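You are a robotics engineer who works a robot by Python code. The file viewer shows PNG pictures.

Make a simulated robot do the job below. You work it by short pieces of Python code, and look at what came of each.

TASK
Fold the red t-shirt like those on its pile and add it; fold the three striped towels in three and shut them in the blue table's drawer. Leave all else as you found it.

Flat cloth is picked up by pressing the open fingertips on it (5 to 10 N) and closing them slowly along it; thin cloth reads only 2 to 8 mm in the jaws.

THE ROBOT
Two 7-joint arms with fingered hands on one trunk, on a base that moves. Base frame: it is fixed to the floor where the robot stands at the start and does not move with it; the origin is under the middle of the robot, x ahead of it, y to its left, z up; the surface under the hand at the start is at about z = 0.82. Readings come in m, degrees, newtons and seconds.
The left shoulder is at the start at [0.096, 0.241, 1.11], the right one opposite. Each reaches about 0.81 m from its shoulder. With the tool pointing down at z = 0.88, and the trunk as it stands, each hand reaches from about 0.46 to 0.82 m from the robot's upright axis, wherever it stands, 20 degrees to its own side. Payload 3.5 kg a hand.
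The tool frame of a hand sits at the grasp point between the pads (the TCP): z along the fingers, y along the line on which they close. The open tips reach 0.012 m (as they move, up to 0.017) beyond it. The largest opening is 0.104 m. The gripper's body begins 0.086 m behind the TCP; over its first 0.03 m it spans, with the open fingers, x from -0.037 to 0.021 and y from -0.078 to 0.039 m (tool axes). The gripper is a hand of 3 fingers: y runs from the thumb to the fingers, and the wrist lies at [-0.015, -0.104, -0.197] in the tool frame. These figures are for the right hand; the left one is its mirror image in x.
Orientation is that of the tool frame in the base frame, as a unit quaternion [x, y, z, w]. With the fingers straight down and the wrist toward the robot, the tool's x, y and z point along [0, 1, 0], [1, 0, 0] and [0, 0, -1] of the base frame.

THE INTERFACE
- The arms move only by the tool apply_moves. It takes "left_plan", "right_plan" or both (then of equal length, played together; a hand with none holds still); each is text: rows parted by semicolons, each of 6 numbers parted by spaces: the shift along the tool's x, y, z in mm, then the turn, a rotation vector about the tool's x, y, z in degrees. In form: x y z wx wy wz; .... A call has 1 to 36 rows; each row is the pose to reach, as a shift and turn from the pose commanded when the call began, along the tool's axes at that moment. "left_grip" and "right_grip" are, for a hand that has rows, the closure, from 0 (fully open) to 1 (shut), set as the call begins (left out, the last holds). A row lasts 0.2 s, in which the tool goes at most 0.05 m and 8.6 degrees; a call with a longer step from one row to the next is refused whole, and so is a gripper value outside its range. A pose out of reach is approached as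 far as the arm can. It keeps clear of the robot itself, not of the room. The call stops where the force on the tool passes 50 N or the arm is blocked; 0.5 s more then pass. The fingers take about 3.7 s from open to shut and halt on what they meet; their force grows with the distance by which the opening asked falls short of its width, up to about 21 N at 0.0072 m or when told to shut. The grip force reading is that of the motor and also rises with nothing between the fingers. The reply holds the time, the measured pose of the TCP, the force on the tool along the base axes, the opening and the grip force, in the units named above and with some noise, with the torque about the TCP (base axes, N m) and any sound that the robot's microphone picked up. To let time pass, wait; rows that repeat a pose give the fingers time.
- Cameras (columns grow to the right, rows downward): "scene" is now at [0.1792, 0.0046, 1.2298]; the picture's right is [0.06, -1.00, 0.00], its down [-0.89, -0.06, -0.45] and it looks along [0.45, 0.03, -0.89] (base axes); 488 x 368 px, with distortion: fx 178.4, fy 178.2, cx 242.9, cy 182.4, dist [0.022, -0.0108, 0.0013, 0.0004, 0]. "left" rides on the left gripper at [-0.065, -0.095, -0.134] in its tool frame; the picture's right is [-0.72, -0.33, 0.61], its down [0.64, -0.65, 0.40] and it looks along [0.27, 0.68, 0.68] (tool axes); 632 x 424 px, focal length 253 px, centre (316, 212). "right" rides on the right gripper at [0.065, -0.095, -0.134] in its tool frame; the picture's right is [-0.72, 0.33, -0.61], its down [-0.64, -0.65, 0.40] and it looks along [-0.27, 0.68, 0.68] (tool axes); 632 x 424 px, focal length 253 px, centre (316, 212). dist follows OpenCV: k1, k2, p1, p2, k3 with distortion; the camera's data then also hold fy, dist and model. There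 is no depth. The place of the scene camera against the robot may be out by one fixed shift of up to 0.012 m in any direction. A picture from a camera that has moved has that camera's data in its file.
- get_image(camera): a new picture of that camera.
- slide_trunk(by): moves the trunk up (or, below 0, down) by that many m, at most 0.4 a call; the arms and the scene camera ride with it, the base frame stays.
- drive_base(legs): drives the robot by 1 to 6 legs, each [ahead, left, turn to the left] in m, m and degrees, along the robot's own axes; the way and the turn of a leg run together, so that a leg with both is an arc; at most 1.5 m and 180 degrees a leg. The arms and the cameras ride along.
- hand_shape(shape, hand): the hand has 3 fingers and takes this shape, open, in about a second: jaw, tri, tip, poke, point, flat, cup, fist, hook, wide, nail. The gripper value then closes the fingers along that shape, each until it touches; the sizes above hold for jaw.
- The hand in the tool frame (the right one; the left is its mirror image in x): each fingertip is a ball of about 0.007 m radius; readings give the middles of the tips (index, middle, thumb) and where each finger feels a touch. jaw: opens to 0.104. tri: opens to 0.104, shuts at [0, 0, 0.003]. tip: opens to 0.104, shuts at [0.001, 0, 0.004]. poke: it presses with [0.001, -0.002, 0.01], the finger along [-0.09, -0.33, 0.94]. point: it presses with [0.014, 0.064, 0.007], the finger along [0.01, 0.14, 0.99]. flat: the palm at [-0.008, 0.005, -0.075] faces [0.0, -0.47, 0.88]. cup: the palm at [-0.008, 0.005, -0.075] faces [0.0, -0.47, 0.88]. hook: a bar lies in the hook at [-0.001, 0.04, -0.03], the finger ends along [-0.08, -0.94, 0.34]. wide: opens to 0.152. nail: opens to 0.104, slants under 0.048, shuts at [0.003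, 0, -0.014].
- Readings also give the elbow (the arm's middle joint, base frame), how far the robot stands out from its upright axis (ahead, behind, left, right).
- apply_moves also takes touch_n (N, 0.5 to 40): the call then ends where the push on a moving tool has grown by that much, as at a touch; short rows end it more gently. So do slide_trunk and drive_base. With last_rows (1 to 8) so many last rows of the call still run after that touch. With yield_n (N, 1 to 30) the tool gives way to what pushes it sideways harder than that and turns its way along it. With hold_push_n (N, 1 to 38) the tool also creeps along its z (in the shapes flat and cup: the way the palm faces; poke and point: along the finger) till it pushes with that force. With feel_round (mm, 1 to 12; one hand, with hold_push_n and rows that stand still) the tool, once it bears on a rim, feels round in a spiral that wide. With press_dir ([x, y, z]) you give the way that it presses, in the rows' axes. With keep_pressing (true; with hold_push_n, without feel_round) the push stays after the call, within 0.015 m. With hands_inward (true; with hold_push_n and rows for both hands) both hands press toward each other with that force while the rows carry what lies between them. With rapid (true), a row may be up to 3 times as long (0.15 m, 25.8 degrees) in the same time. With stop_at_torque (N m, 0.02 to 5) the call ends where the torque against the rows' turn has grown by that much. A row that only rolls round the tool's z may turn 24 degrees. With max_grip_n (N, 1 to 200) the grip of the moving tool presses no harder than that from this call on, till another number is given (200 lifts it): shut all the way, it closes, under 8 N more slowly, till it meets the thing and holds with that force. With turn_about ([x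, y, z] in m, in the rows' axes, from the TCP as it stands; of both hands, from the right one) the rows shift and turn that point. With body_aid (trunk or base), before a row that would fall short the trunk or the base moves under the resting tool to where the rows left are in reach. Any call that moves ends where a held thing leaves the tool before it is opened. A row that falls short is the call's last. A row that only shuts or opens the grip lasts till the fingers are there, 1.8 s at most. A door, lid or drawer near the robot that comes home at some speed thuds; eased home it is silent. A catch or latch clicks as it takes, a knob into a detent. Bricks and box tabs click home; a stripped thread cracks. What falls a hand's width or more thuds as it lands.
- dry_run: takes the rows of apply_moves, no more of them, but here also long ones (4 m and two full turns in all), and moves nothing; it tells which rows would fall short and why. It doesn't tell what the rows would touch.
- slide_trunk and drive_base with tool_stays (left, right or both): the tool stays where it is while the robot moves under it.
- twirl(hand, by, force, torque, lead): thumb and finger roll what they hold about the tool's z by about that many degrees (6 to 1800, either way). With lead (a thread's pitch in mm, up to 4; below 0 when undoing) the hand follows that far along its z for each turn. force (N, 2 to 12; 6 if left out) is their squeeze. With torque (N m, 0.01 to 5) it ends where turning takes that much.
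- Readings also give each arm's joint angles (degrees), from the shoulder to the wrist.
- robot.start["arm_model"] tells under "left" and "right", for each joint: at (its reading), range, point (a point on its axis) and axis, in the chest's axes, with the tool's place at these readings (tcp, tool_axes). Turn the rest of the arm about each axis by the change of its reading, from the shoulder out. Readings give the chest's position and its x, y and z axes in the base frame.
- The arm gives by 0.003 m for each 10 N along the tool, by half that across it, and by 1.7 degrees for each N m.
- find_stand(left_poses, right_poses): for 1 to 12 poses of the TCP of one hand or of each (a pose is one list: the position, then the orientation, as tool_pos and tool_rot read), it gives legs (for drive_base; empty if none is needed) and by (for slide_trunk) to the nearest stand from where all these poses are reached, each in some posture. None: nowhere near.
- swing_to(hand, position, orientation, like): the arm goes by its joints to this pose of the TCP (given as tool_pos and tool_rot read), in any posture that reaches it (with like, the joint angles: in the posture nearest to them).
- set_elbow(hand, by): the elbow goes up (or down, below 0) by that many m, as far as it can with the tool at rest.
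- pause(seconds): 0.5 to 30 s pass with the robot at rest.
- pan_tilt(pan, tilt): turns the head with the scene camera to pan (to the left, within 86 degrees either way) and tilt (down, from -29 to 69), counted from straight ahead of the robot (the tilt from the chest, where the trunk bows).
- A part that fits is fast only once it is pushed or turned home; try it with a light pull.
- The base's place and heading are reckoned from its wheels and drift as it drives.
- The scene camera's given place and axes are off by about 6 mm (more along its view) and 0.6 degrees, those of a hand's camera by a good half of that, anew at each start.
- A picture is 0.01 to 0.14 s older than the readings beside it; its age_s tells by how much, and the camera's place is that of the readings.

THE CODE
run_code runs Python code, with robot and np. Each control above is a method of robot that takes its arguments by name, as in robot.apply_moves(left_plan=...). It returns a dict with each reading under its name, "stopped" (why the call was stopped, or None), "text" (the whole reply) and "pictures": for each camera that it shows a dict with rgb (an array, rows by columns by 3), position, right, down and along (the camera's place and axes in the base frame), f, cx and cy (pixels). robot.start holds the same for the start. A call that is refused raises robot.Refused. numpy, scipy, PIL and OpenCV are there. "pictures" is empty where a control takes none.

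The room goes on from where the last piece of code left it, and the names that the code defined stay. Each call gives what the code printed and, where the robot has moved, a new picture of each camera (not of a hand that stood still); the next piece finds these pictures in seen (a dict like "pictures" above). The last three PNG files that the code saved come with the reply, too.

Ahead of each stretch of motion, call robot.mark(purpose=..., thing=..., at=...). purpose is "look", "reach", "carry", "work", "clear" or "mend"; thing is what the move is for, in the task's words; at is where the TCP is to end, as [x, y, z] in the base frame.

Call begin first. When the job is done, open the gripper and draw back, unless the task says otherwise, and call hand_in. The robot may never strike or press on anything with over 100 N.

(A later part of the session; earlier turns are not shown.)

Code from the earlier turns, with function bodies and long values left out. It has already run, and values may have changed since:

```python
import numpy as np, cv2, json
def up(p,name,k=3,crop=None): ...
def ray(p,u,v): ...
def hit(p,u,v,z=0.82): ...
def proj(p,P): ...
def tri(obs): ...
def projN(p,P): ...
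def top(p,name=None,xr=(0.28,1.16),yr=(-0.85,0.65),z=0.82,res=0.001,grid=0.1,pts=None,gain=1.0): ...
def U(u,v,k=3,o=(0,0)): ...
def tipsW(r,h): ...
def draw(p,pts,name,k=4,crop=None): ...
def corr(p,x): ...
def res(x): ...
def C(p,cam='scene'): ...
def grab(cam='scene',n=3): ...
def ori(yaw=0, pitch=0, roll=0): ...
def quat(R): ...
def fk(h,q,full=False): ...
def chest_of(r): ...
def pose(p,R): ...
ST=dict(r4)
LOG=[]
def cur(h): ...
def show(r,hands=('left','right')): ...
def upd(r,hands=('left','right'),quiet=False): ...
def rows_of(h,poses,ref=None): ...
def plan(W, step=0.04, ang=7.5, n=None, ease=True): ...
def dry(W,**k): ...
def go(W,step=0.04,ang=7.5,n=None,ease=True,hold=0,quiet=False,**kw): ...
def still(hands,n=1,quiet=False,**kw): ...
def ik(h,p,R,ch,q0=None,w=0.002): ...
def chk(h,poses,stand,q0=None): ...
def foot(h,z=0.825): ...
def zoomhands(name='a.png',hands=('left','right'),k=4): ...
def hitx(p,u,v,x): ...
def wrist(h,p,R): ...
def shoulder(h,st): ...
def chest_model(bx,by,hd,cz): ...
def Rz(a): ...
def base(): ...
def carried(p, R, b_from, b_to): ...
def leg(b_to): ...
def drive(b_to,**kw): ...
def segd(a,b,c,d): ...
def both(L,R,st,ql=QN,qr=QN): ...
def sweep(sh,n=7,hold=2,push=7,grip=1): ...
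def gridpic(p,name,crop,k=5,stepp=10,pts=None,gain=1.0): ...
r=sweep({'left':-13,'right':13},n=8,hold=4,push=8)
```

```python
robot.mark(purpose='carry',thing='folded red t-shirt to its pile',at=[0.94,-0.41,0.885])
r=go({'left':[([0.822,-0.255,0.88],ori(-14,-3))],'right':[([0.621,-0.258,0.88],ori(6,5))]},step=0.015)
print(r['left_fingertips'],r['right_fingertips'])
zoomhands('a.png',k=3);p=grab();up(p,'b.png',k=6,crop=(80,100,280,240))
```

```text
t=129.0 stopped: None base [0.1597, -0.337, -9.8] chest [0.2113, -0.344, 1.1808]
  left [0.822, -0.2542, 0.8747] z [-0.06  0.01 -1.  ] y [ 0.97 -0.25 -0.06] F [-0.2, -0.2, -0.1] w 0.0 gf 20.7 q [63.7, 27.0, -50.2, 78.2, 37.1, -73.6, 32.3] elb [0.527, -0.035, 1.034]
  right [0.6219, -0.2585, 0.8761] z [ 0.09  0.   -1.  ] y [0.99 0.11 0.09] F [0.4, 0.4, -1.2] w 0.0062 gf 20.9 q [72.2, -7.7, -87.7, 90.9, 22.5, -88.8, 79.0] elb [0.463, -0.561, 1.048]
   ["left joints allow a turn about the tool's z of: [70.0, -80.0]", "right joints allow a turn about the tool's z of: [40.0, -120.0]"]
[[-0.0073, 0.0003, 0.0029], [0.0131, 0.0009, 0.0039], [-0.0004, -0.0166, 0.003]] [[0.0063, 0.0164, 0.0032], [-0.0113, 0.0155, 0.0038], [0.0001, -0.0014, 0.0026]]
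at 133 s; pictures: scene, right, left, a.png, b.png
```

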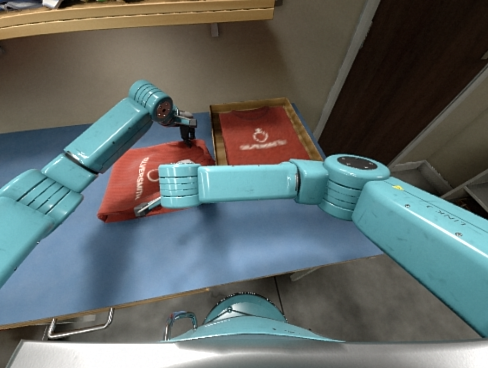

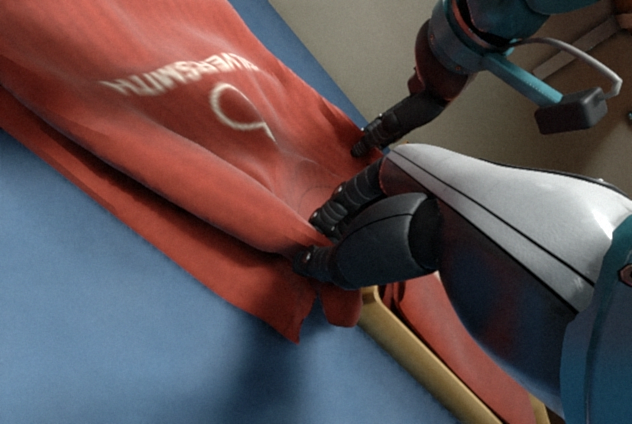

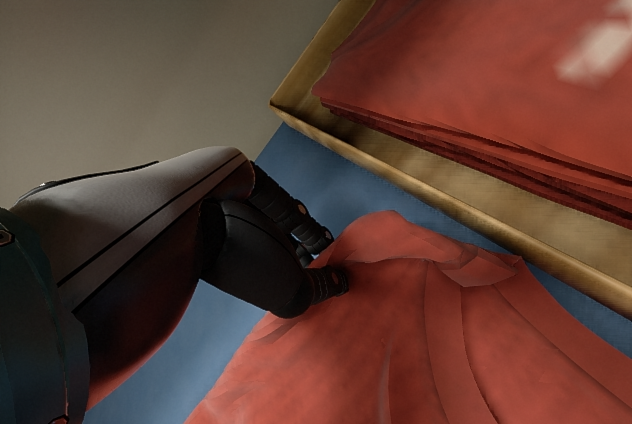

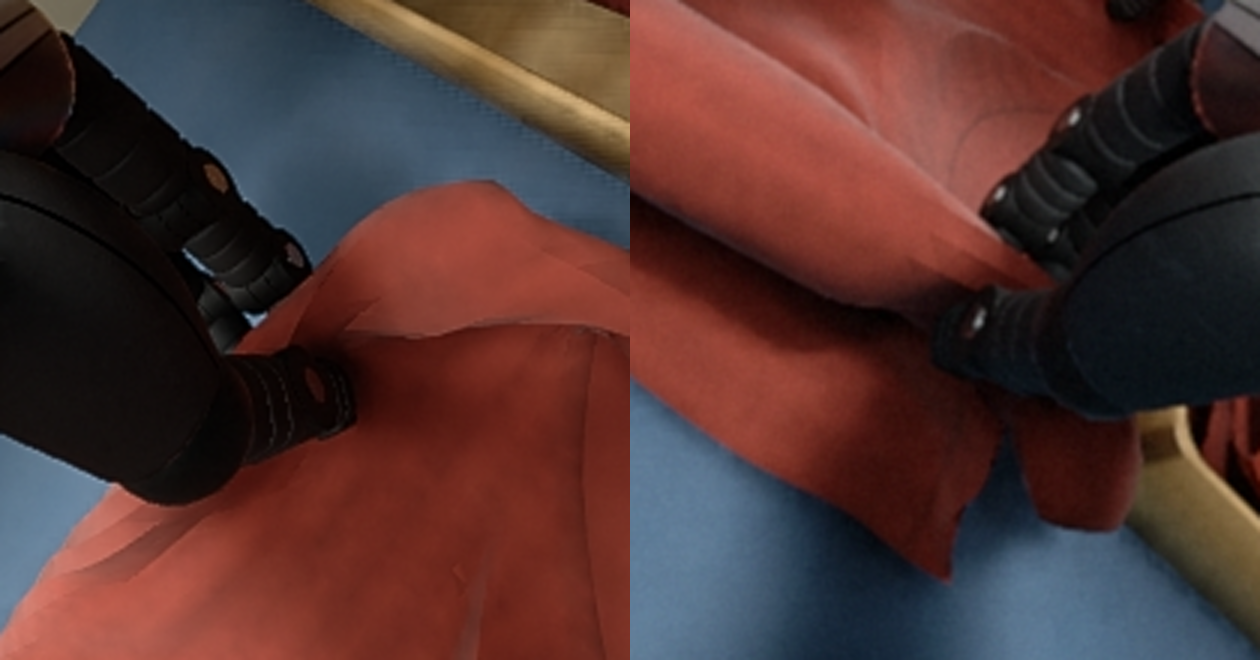

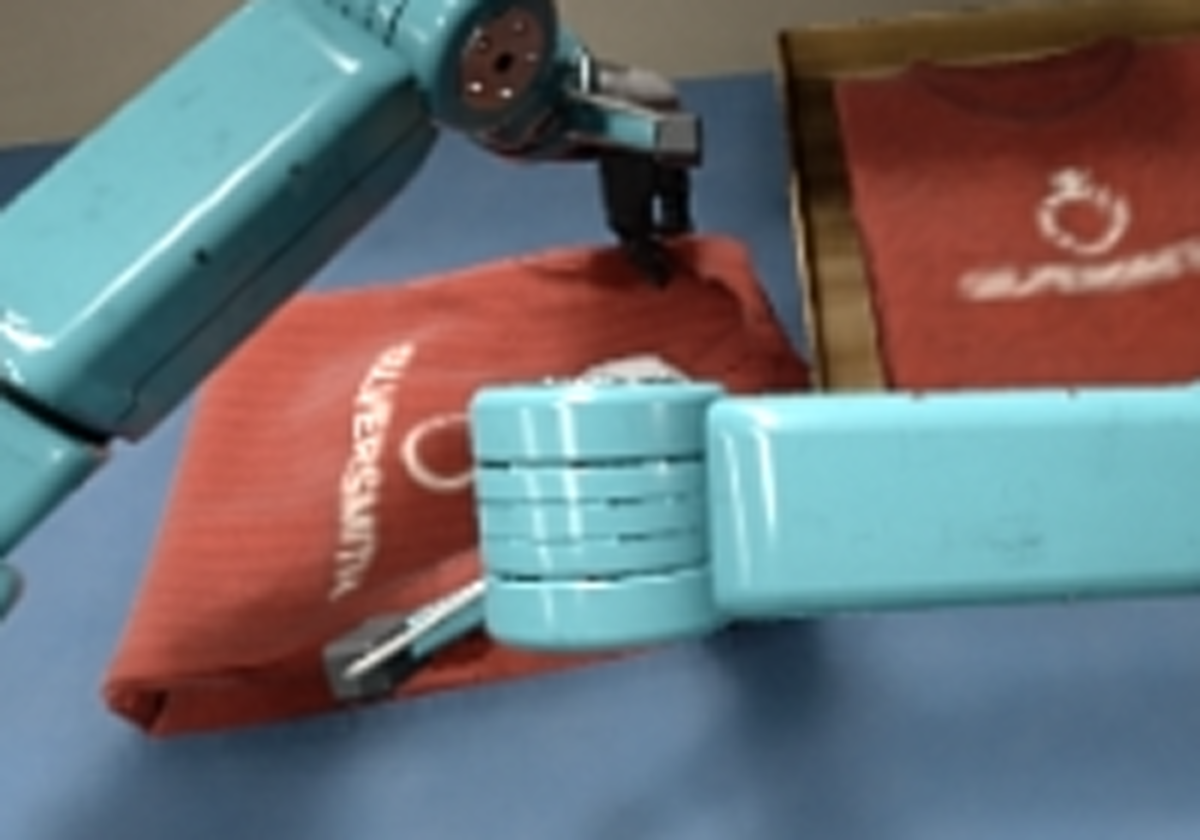

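```python
pl=grab('left',5);pr=grab('right',5)
ptsR=[[0.592,y,0.822] for y in np.arange(-0.30,0.0,0.02)]+[[x,-0.30,0.822] for x in np.arange(0.6,0.86,0.02)]+[[0.853,y,0.822] for y in np.arange(-0.30,0.0,0.02)]
gridpic(pr,'a.png',(120,160,420,380),k=5,gain=1.8,pts=ptsR);gridpic(pl,'b.png',(200,160,560,424),k=4,gain=1.5,pts=ptsR);None
```

```text
at 141 s; pictures: a.png, b.png
```

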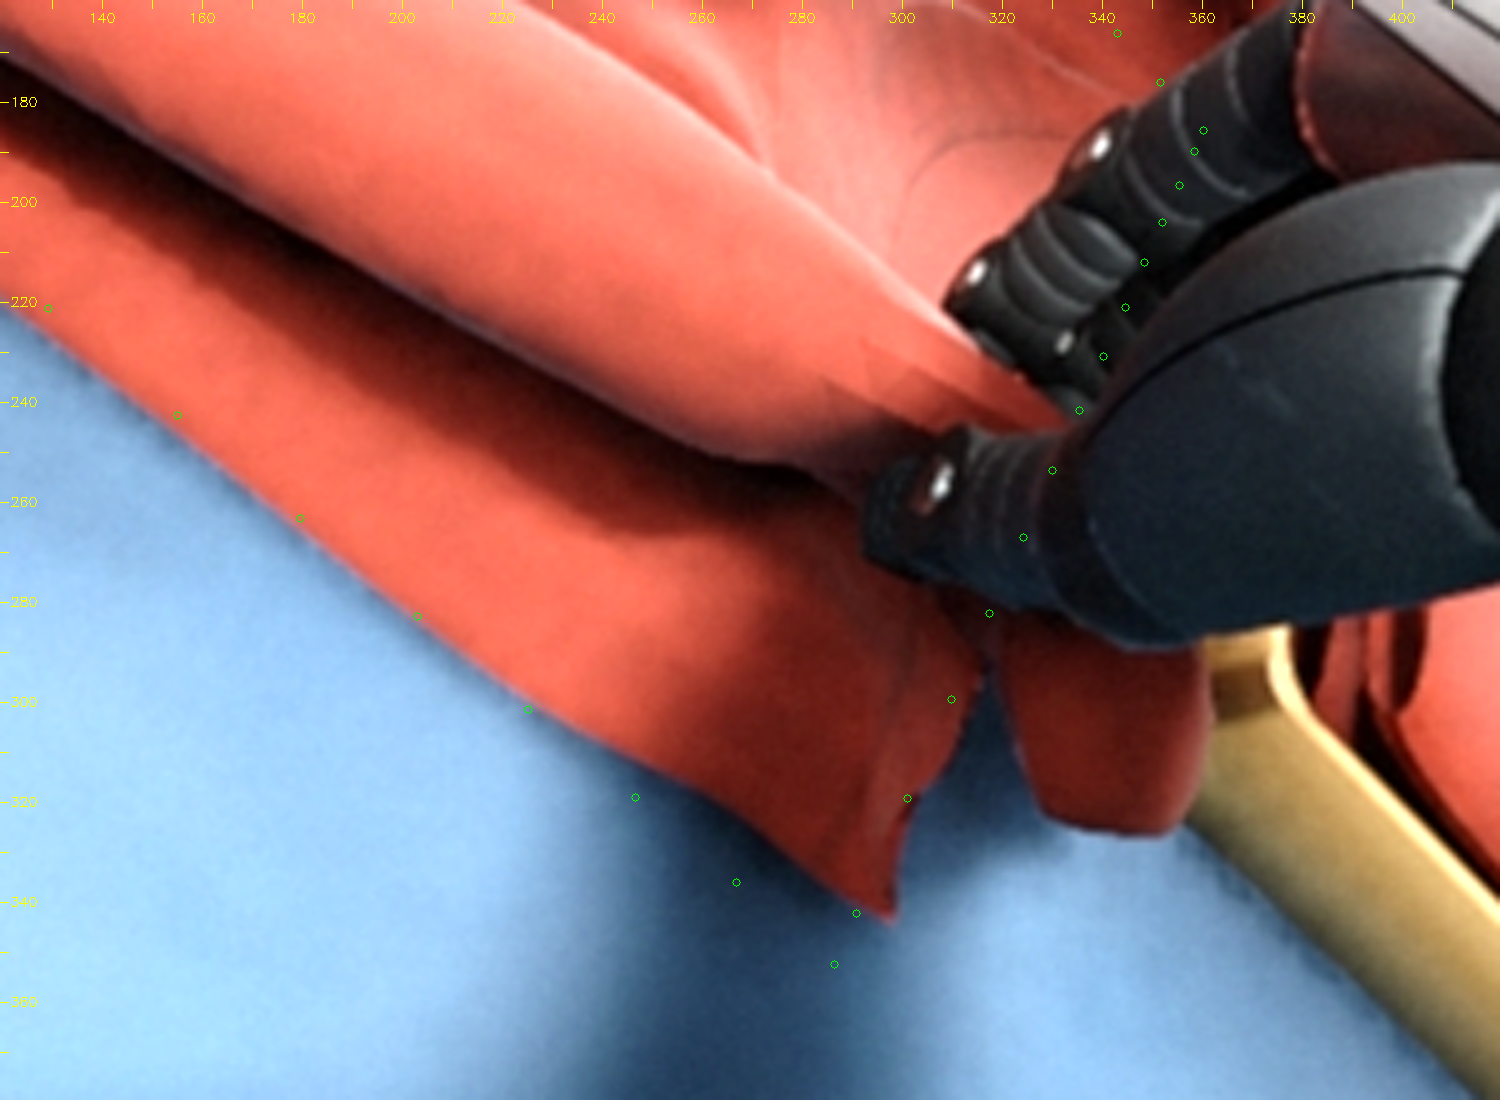

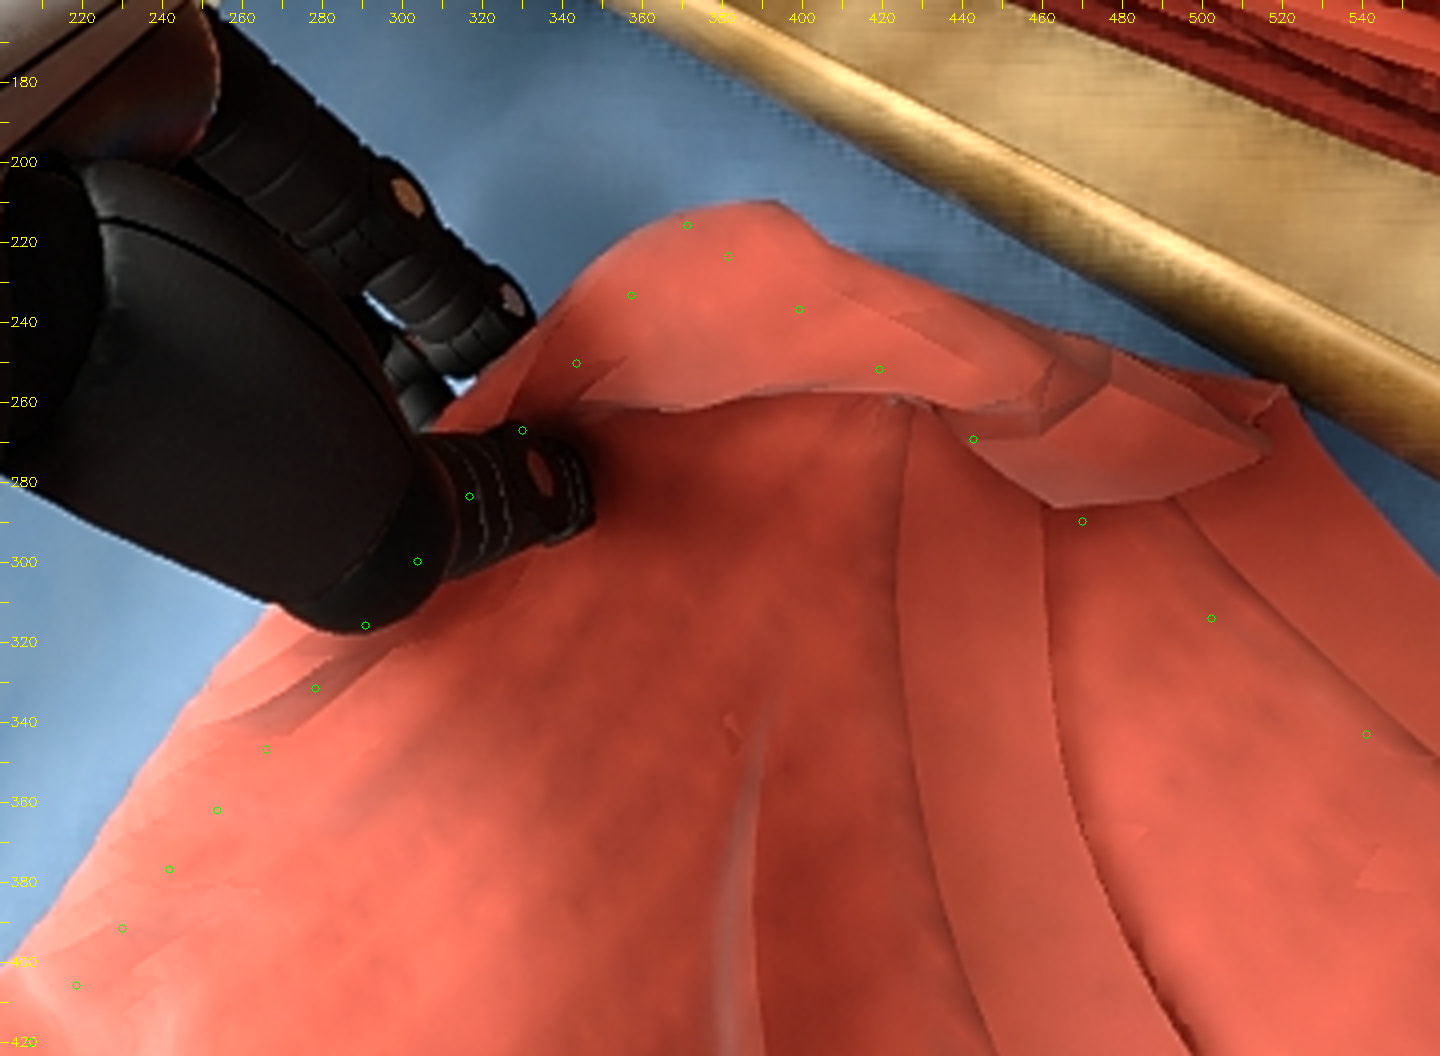

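```python
def pair(M,phi,z,dl,dr,rl,rr,half=0.1005,pl_=0,pr_=0):
    u=Rz(phi)@[1,0,0];M=np.array([M[0],M[1],z])
    return (M+half*u,ori(dl,pl_,rl)),(M-half*u,ori(dr,pr_,rr))
a,b=pair((0.705,-0.235),8,0.95,-8,12,-12,-5)
W={'left':[a],'right':[b]}
d=dry(W,step=0.02)
r=go(W,step=0.02)
print(r['left_fingertips'],r['right_fingertips'])
p=grab();up(p,'b.png',k=6,crop=(80,100,280,240))
```

```text
6 rows; every row is in reach
left fingertips at the last pose, as now bent (base frame): [[0.804, -0.229, 0.948], [0.807, -0.21, 0.943], [0.789, -0.22, 0.947]]
right fingertips at the last pose, as now bent (base frame): [[0.62, -0.24, 0.946], [0.624, -0.257, 0.947], [0.604, -0.25, 0.947]]
t=147.0 stopped: None base [0.1597, -0.337, -9.8] chest [0.2117, -0.3442, 1.18]
  left [0.8046, -0.2216, 0.9502] z [-0.03 -0.21 -0.98] y [ 0.99 -0.13 -0.  ] F [-0.6, 0.0, 0.7] w 0.0 gf 20.8 q [61.2, 37.0, -39.8, 93.2, 45.1, -77.9, 40.9] elb [0.51, 0.018, 1.041]
  right [0.6061, -0.2495, 0.9501] z [ 0.01 -0.08 -1.  ] y [ 0.98  0.21 -0.  ] F [0.6, 0.9, -1.0] w 0.0059 gf 21.1 q [88.2, -11.0, -86.7, 91.8, 42.8, -92.4, 76.2] elb [0.487, -0.548, 1.126]
   ["left joints allow a turn about the tool's z of: [90.0, -110.0]", "right joints allow a turn about the tool's z of: [30.0, -120.0]"]
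[[-0.0073, 0.0003, 0.0029], [0.0131, 0.0009, 0.0039], [0.001, -0.0159, 0.0028]] [[0.0063, 0.0164, 0.0032], [-0.0113, 0.0155, 0.0038], [0.0006, -0.002, 0.0035]]
at 147 s; pictures: scene, right, left, b.png
```

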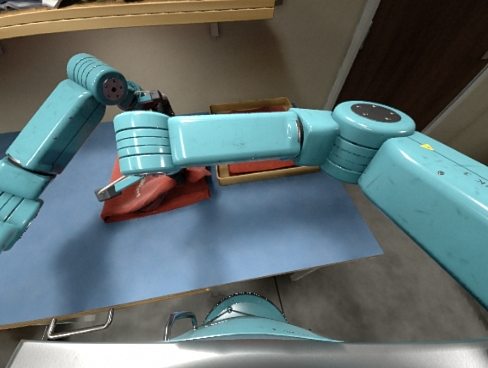

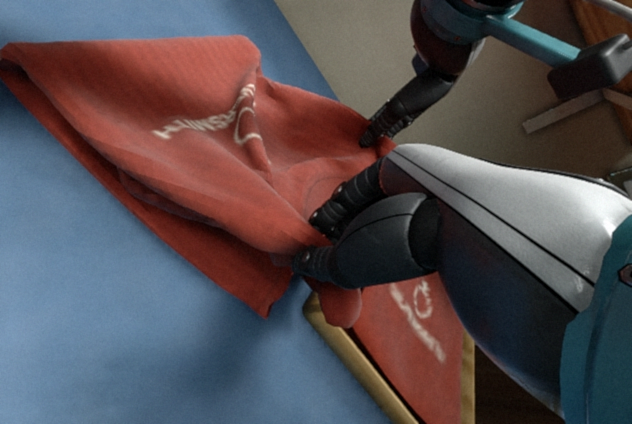

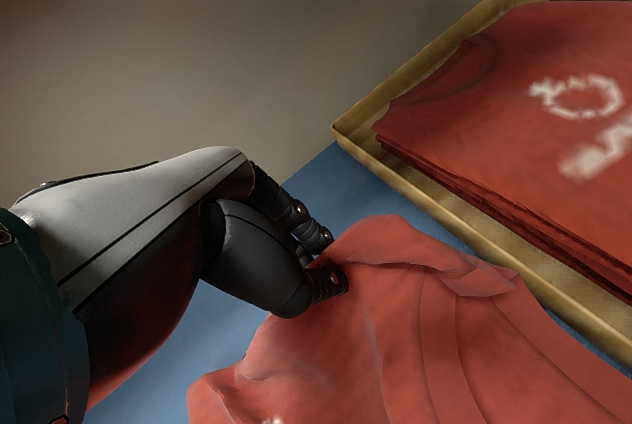

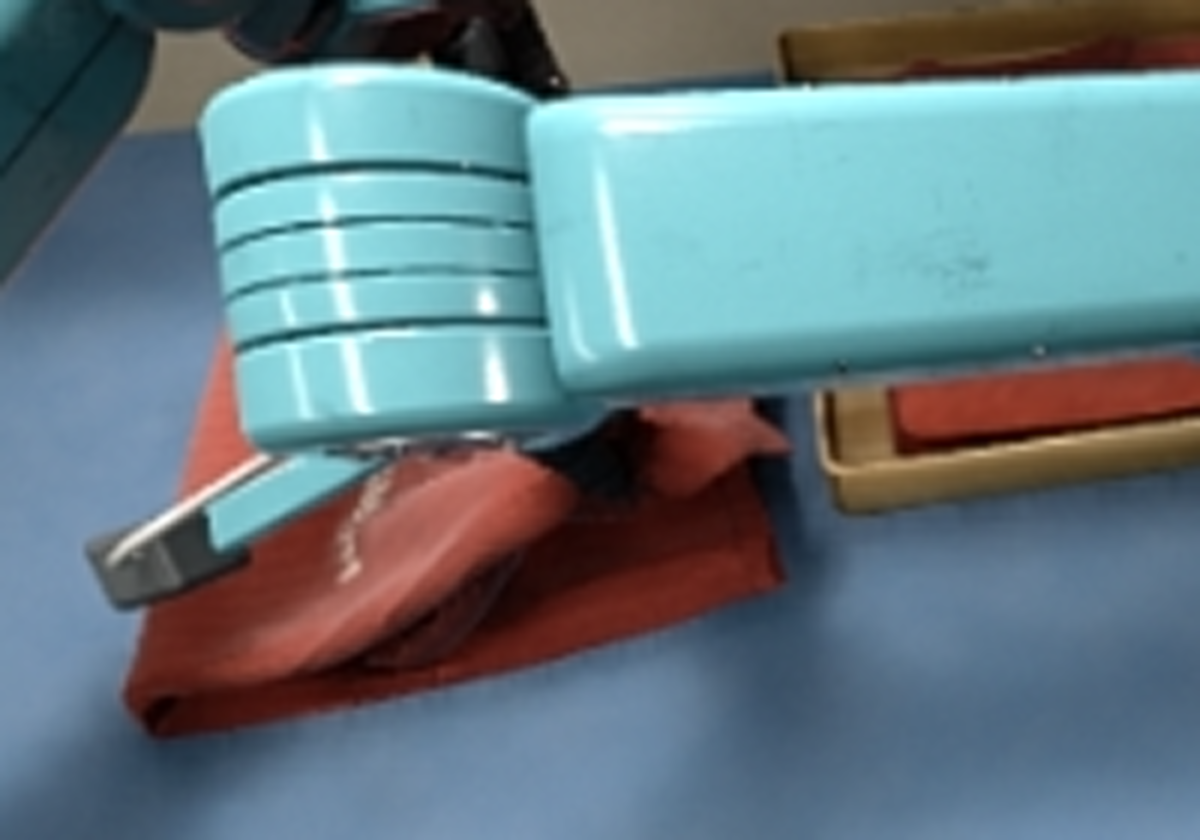

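```python
pr=grab('right',2);pl=grab('left',2);p=grab(n=2)
print(tri([(p,*U(783,581,6,(80,100))),(pr,267,319)]))
print(tri([(p,*U(158,738,6,(80,100))),(pr,1,78)]))
gridpic(pr,'a.png',(80,120,420,350),k=4,gain=1.8);gridpic(p,'b.png',(90,130,240,230),k=9,gain=1.6,pts=tipsW(ST,'right'));None
```

```text
(array([ 0.6172, -0.3021,  0.8284]), [array([-0. ,  0.4]), array([ 1.1, -0.6])])
(array([ 0.5835, -0.0128,  0.8307]), [array([0.3, 0. ]), array([-0.7, -1. ])])
at 147 s; pictures: a.png, b.png
```

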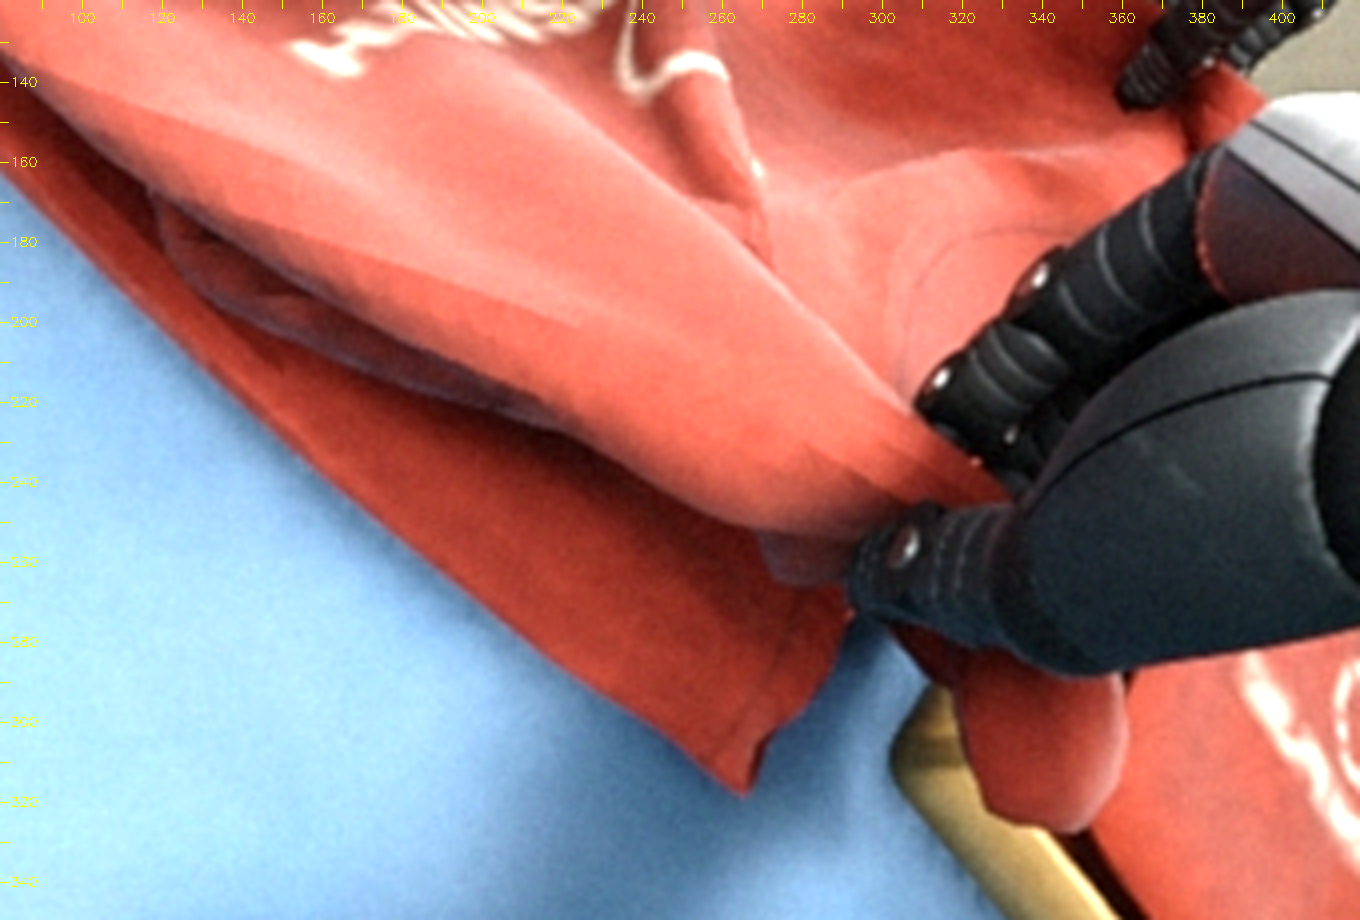

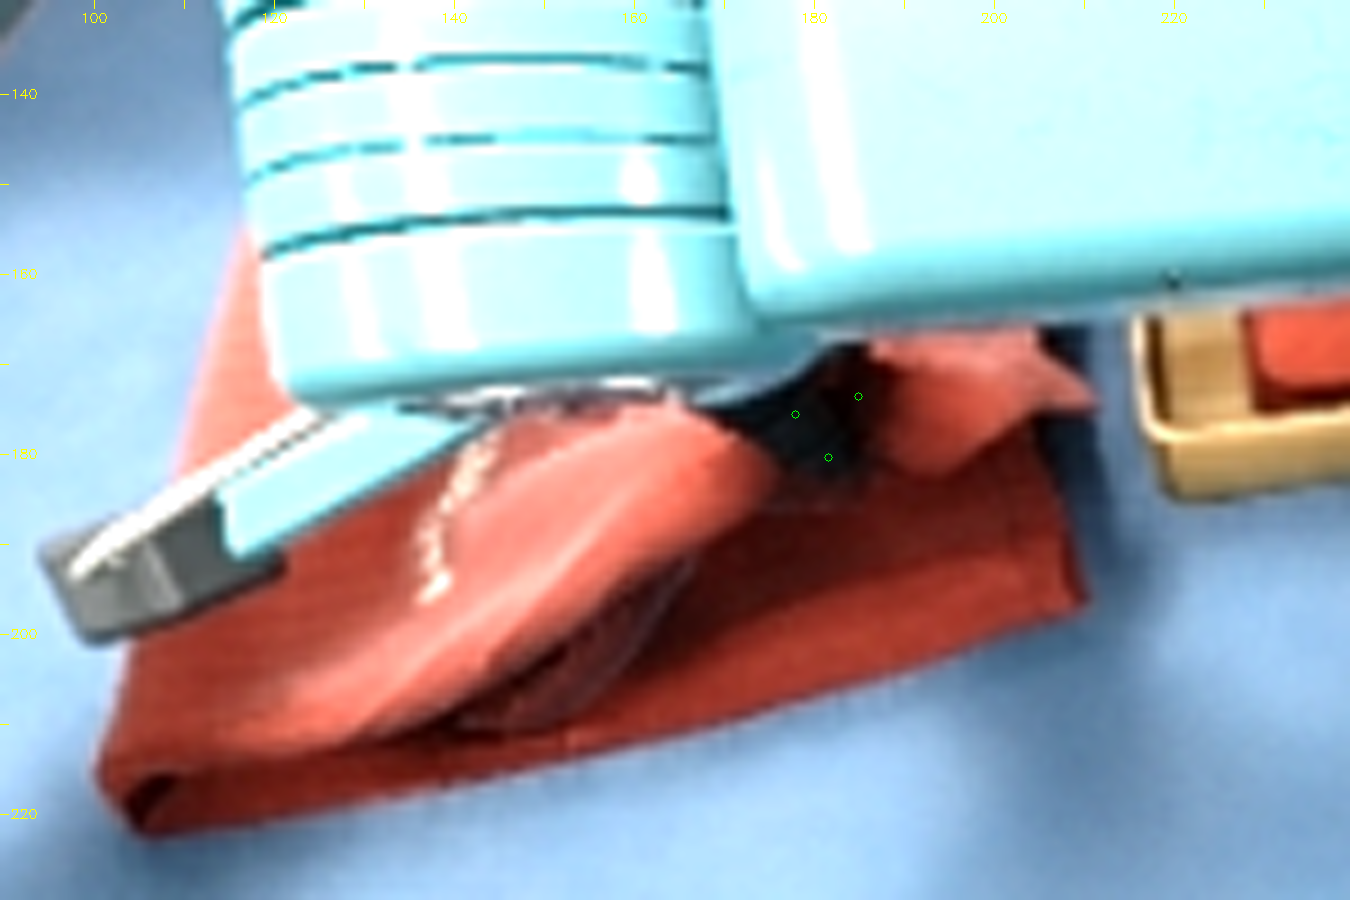

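```python
robot.mark(purpose='mend',thing='folded red t-shirt: grip the near side again',at=[0.61,-0.267,0.836])
W={'left':[([0.822,-0.258,0.88],ori(-14,-3)),([0.824,-0.262,0.845],ori(-16,-4))],'right':[([0.618,-0.262,0.88],ori(6,5)),([0.620,-0.266,0.847],ori(5,7))]}
r=go(W,step=0.02)
r=still(['right'],n=3,right_grip=0.55,quiet=True)
r=go({'right':[([0.612,-0.266,0.875],ori(5,7))]},step=0.012)
pr=grab('right',2)
top(pr,xr=(0.53,0.73),yr=(-0.36,-0.10),z=0.825,res=0.0003,grid=0.02,name='b.png',pts=foot('right'),gain=1.5);None
```

```text
t=149.2 stopped: None base [0.1597, -0.337, -9.8] chest [0.2113, -0.3442, 1.1808]
  left [0.824, -0.2623, 0.8446] z [-0.06  0.02 -1.  ] y [ 0.96 -0.28 -0.06] F [-0.2, 0.6, 1.5] w 0.0 gf 20.5 q [62.1, 24.8, -50.8, 73.5, 36.3, -69.2, 29.6] elb [0.524, -0.046, 1.024]
  right [0.6197, -0.2656, 0.8464] z [ 0.12  0.01 -0.99] y [0.99 0.09 0.12] F [0.0, 0.9, 0.6] w 0.0059 gf 20.7 q [71.3, -6.1, -93.3, 91.2, 19.0, -85.6, 84.7] elb [0.46, -0.569, 1.04]
   ["left joints allow a turn about the tool's z of: [60.0, -80.0]", "right joints allow a turn about the tool's z of: [40.0, -70.0]"]
t=152.6 stopped: None base [0.1597, -0.337, -9.8] chest [0.2114, -0.3441, 1.1807]
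  right [0.6116, -0.2662, 0.8754] z [ 0.12  0.01 -0.99] y [0.99 0.08 0.12] F [0.0, 0.4, -0.4] w 0.0475 gf 0.0 q [72.9, -6.0, -90.4, 95.4, 21.2, -90.6, 84.0] elb [0.464, -0.57, 1.049]
   ["right joints allow a turn about the tool's z of: [50.0, -140.0]"]
at 154 s; pictures: scene, right, left, b.png
```

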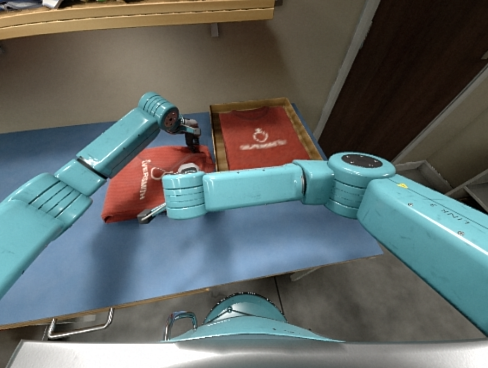

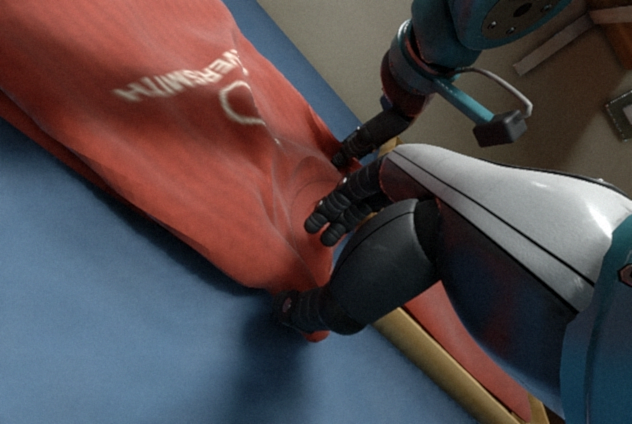

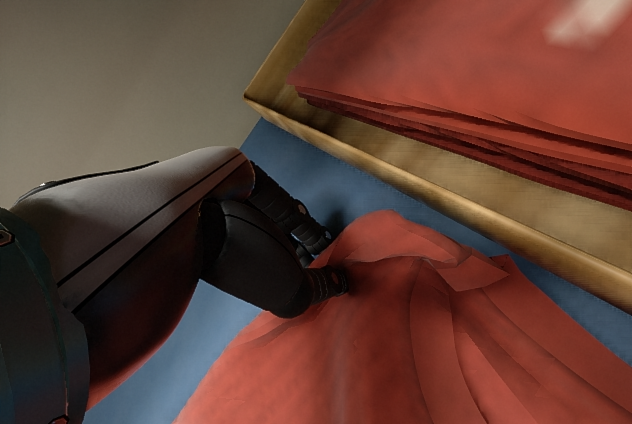

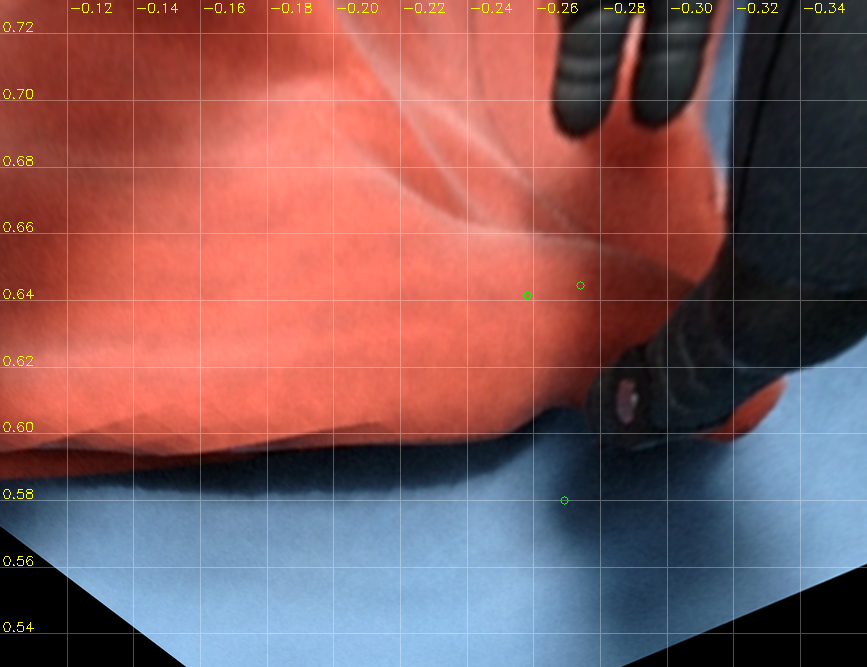

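```python
r=go({'right':[([0.604,-0.264,0.86],ori(5,10)),([0.604,-0.264,0.8405],ori(5,10)),([0.620,-0.263,0.8385],ori(5,8)),([0.626,-0.263,0.8365],ori(5,4))]},step=0.01,quiet=True)
r=still(['right'],n=5,hold_push_n=8);print(r['right_moment'],r['right_fingertips'])
pr=grab('right',2);gridpic(pr,'a.png',(160,160,420,380),k=5,gain=1.8);None
```

```text
t=161.7 stopped: None base [0.1597, -0.337, -9.8] chest [0.2107, -0.3443, 1.1807]
  right [0.6269, -0.2624, 0.8349] z [ 0.08  0.01 -1.  ] y [0.99 0.09 0.08] F [-1.4, -0.2, 9.5] w 0.0454 gf 0.0 q [67.7, -7.1, -89.6, 86.6, 18.3, -83.7, 79.8] elb [0.452, -0.563, 1.026]
   ['left_mean force: [-0.08, 0.3, 1.3]', 'right_mean force: [-1.12, -0.01, 6.46]', 'right_touch: [-, -, [0.0036, -0.0352, 0.0116]]', "right joints allow a turn about the tool's z of: [40.0, -110.0]"]
[-0.15, 0.08, -0.1] [[0.0065, 0.0311, 0.0039], [-0.0103, 0.0303, 0.004], [0.0, -0.0307, 0.0027]]
at 163 s; pictures: scene, right, a.png
```

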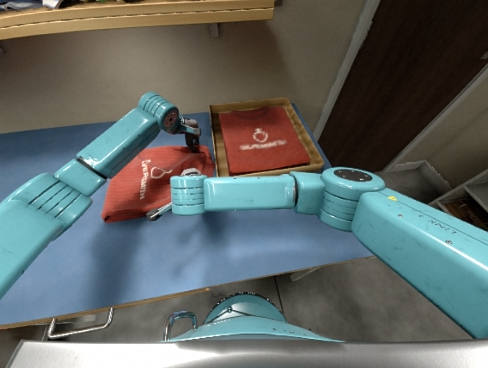

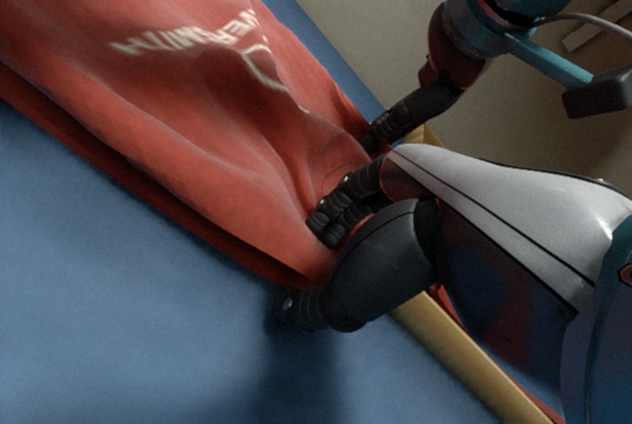

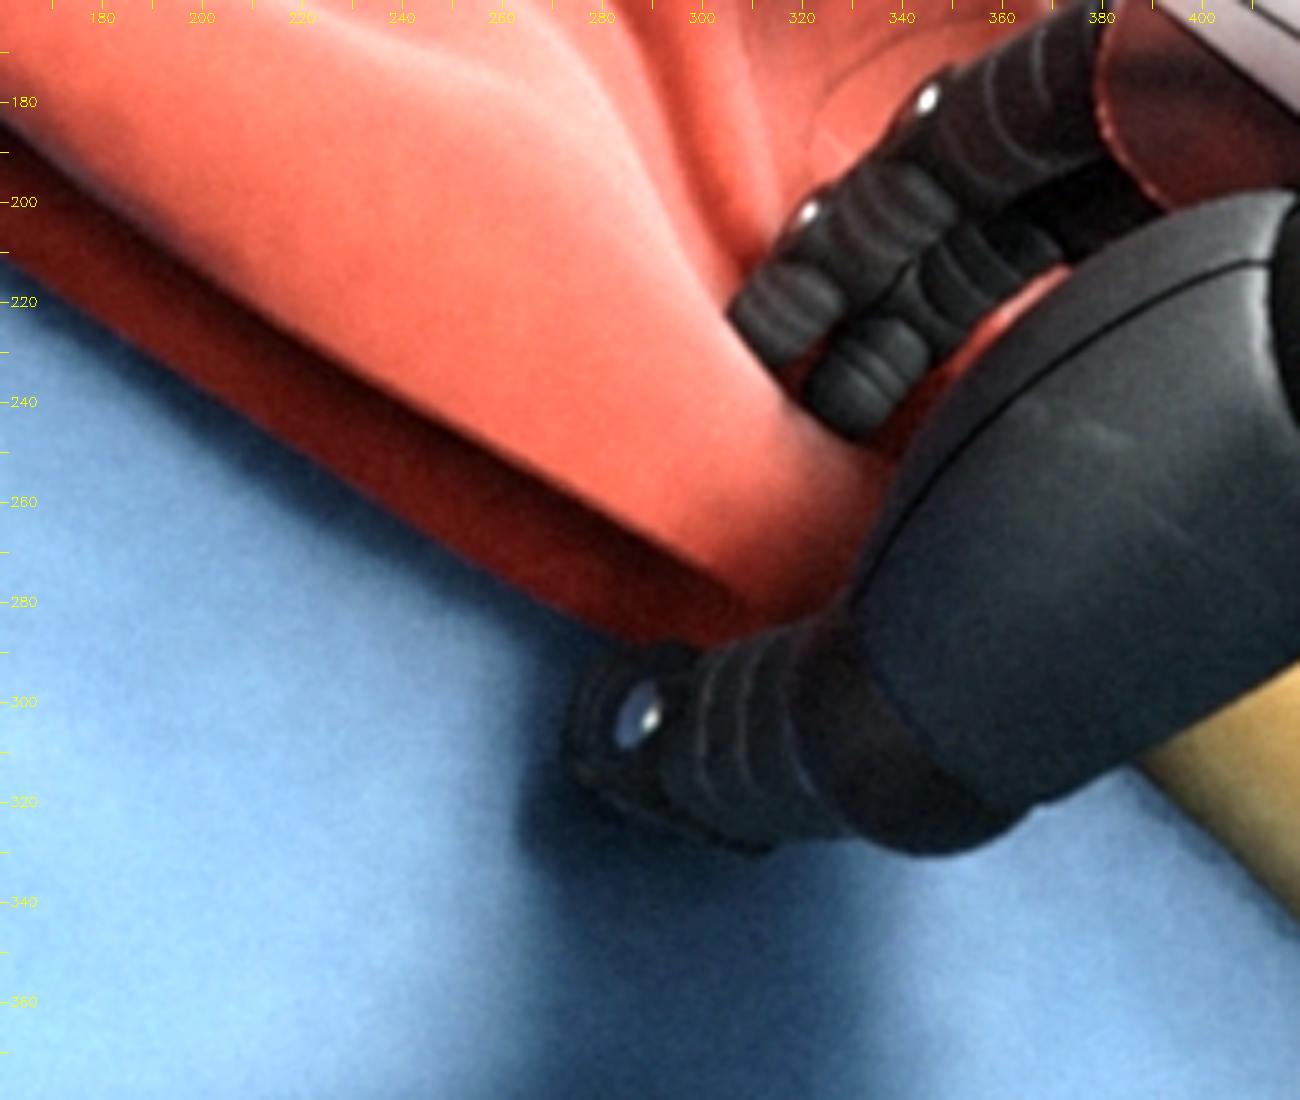

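```python
def sweep2(spec,n=8,hold=4,push=8):
    kw={}
    for h,(dy,dz,dp) in spec.items():
        rows=['0 %.2f %.2f %.2f 0 0'%(dy*(i+1)/n,dz*(i+1)/n,-dp*((i+1)/n)**1.5) for i in range(n)];kw[h+'_plan']='; '.join(rows+rows[-1:]*hold);kw[h+'_grip']=1
    r=upd(robot.apply_moves(hold_push_n=push,**kw),list(spec));print([(r[h+'_fingertips'],r[h+'_moment']) for h in spec]);return r
r=sweep2({'right':(7,2,8)})
pr=grab('right',1);gridpic(pr,'a.png',(160,160,420,380),k=4,gain=1.8)
robot.mark(purpose='carry',thing='folded red t-shirt to its pile',at=[0.94,-0.41,0.885])
r=go({'left':[([0.821,-0.258,0.895],ori(-14,-3))],'right':[([0.630,-0.26,0.895],ori(6,8))]},step=0.015)
pr=grab('right',1);gridpic(pr,'b.png',(160,160,420,380),k=4,gain=1.8);None
```

```text
t=165.5 stopped: None base [0.1597, -0.337, -9.8] chest [0.2109, -0.3442, 1.1806]
  right [0.6331, -0.2614, 0.8364] z [ 0.21  0.03 -0.98] y [0.97 0.09 0.21] F [-1.9, 0.7, 6.0] w 0.0 gf 21.1 q [66.8, -6.2, -92.9, 89.0, 9.5, -83.2, 84.1] elb [0.449, -0.567, 1.02]
   ['left_mean force: [-0.09, 0.24, 1.32]', 'right_mean force: [-2.76, 0.12, 7.25]', 'right_touch: [-, -, [0.0027, -0.0189, 0.0138]]', "right joints allow a turn about the tool's z of: [40.0, -70.0]"]
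[([[0.0071, 0.0012, 0.0033], [-0.0117, -0.0007, 0.0034], [0.0005, -0.0145, 0.0034]], [-0.05, 0.04, -0.1])]
t=167.7 stopped: None base [0.1597, -0.337, -9.8] chest [0.2113, -0.344, 1.181]
  left [0.8213, -0.2576, 0.8947] z [-0.05  0.01 -1.  ] y [ 0.97 -0.24 -0.06] F [-0.6, 0.2, -0.2] w 0.0 gf 20.8 q [65.6, 27.1, -50.2, 79.5, 37.8, -76.2, 33.1] elb [0.532, -0.036, 1.042]
  right [0.6302, -0.2603, 0.8925] z [ 0.13  0.01 -0.99] y [0.99 0.1  0.14] F [0.9, 0.1, -0.9] w 0.0 gf 20.9 q [71.2, -7.1, -85.2, 92.7, 18.8, -89.9, 77.5] elb [0.461, -0.564, 1.044]
   ["left joints allow a turn about the tool's z of: [70.0, -80.0]", "right joints allow a turn about the tool's z of: [40.0, -120.0]"]
at 168 s; pictures: scene, right, left, a.png, b.png
```

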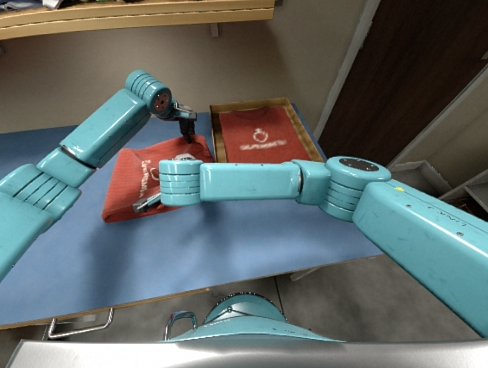

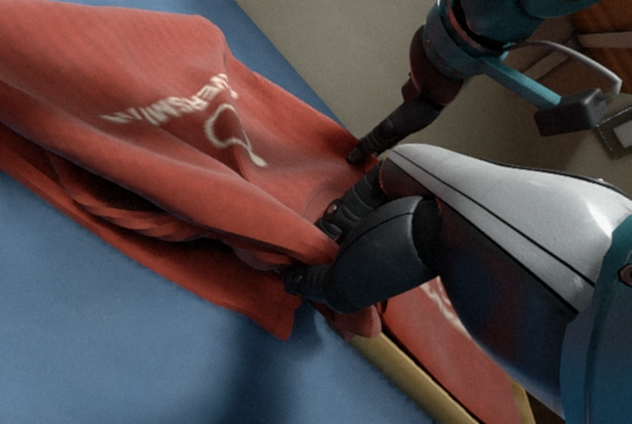

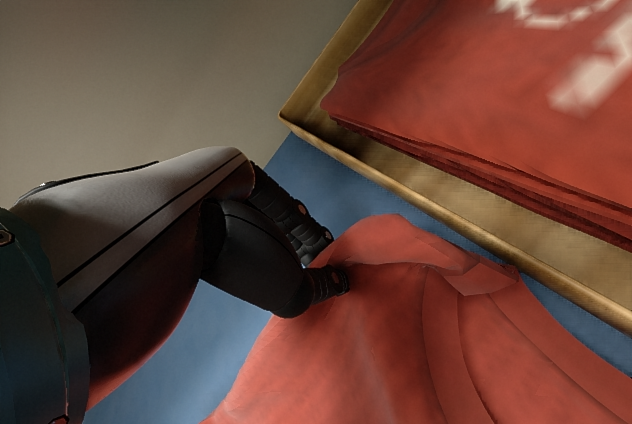

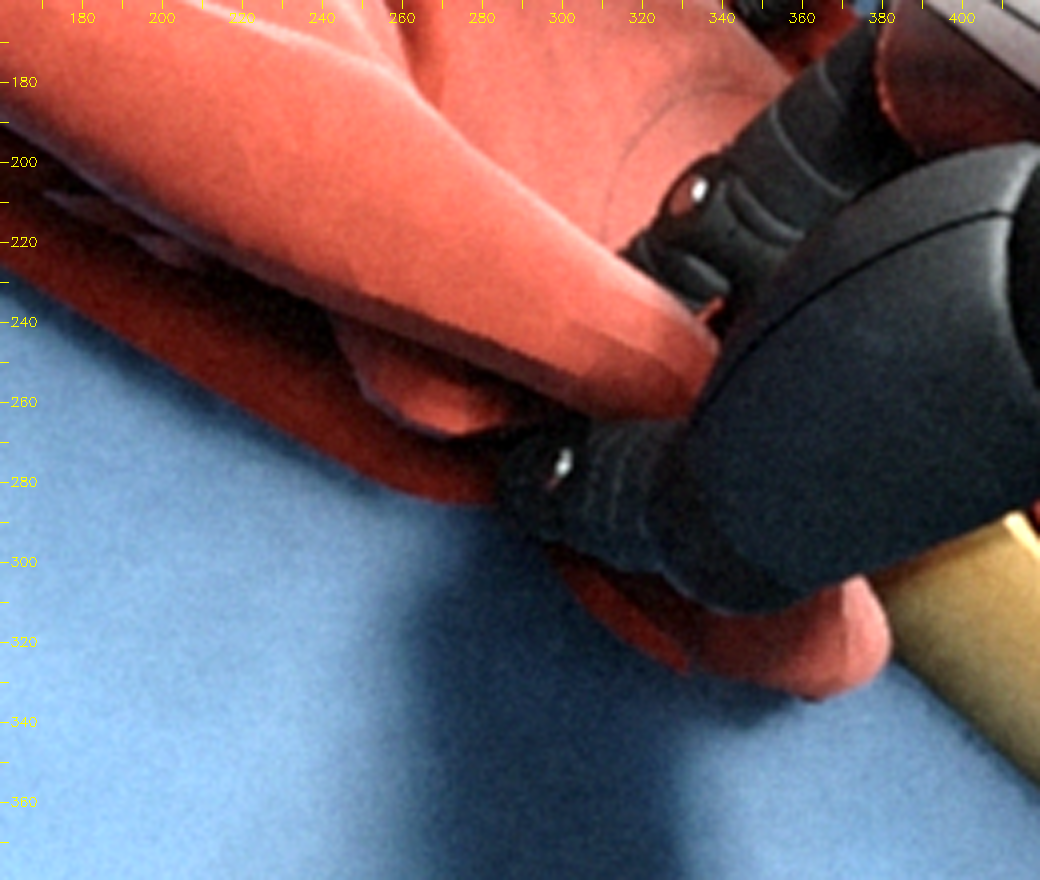

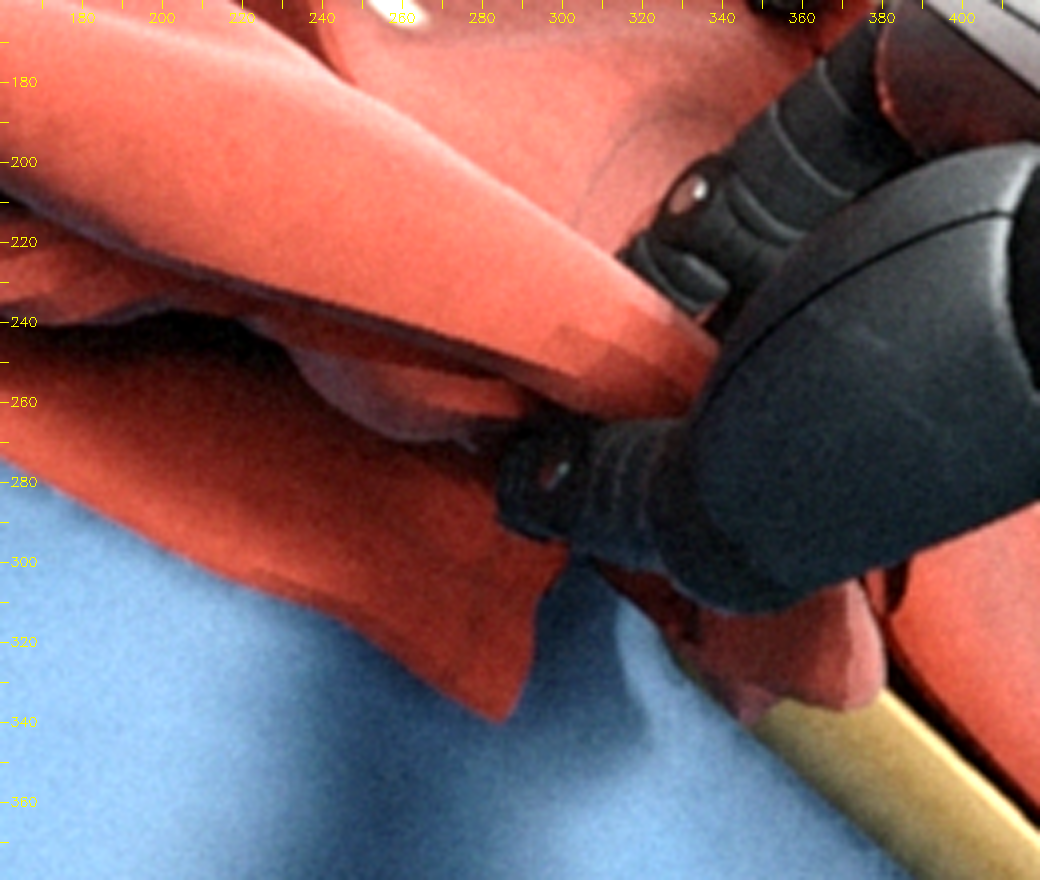

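```python
robot.mark(purpose='mend',thing='folded red t-shirt: grip the near side again',at=[0.65,-0.262,0.836])
W={'left':[([0.838,-0.26,0.875],ori(-14,-3)),([0.845,-0.262,0.845],ori(-16,-4))],'right':[([0.652,-0.262,0.875],ori(6,8)),([0.664,-0.264,0.85],ori(5,8))]}
r=go(W,step=0.016)
r=go({'right':[([0.664,-0.264,0.852],ori(5,8)),([0.655,-0.264,0.872],ori(5,8))]},n=7,right_grip=0.5)
pr=grab('right',2)
top(pr,xr=(0.56,0.76),yr=(-0.36,-0.10),z=0.825,res=0.0003,grid=0.02,name='b.png',pts=foot('right'),gain=1.5);None
```

```text
t=170.4 stopped: None base [0.1597, -0.337, -9.8] chest [0.2111, -0.344, 1.1811]
  left [0.8447, -0.2619, 0.8443] z [-0.07  0.02 -1.  ] y [ 0.96 -0.28 -0.07] F [-1.0, -0.1, 0.8] w 0.0 gf 20.7 q [65.1, 22.0, -51.2, 65.1, 37.9, -66.4, 25.9] elb [0.534, -0.061, 1.034]
  right [0.6641, -0.2639, 0.8501] z [ 0.14  0.01 -0.99] y [0.99 0.09 0.14] F [0.0, 0.8, 0.5] w 0.0 gf 21.2 q [69.3, -8.0, -87.5, 81.7, 16.7, -80.1, 76.9] elb [0.456, -0.559, 1.035]
   ["left joints allow a turn about the tool's z of: [50.0, -70.0]", "right joints allow a turn about the tool's z of: [40.0, -110.0]"]
t=172.3 stopped: None base [0.1597, -0.337, -9.8] chest [0.2112, -0.3441, 1.181]
  right [0.6552, -0.265, 0.8716] z [ 0.14  0.01 -0.99] y [0.99 0.09 0.14] F [1.0, 0.9, -1.1] w 0.0521 gf 0.1 q [70.4, -7.4, -86.0, 86.1, 17.6, -84.3, 76.6] elb [0.459, -0.563, 1.041]
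   ["right joints allow a turn about the tool's z of: [40.0, -120.0]"]
at 173 s; pictures: scene, right, left, b.png
```

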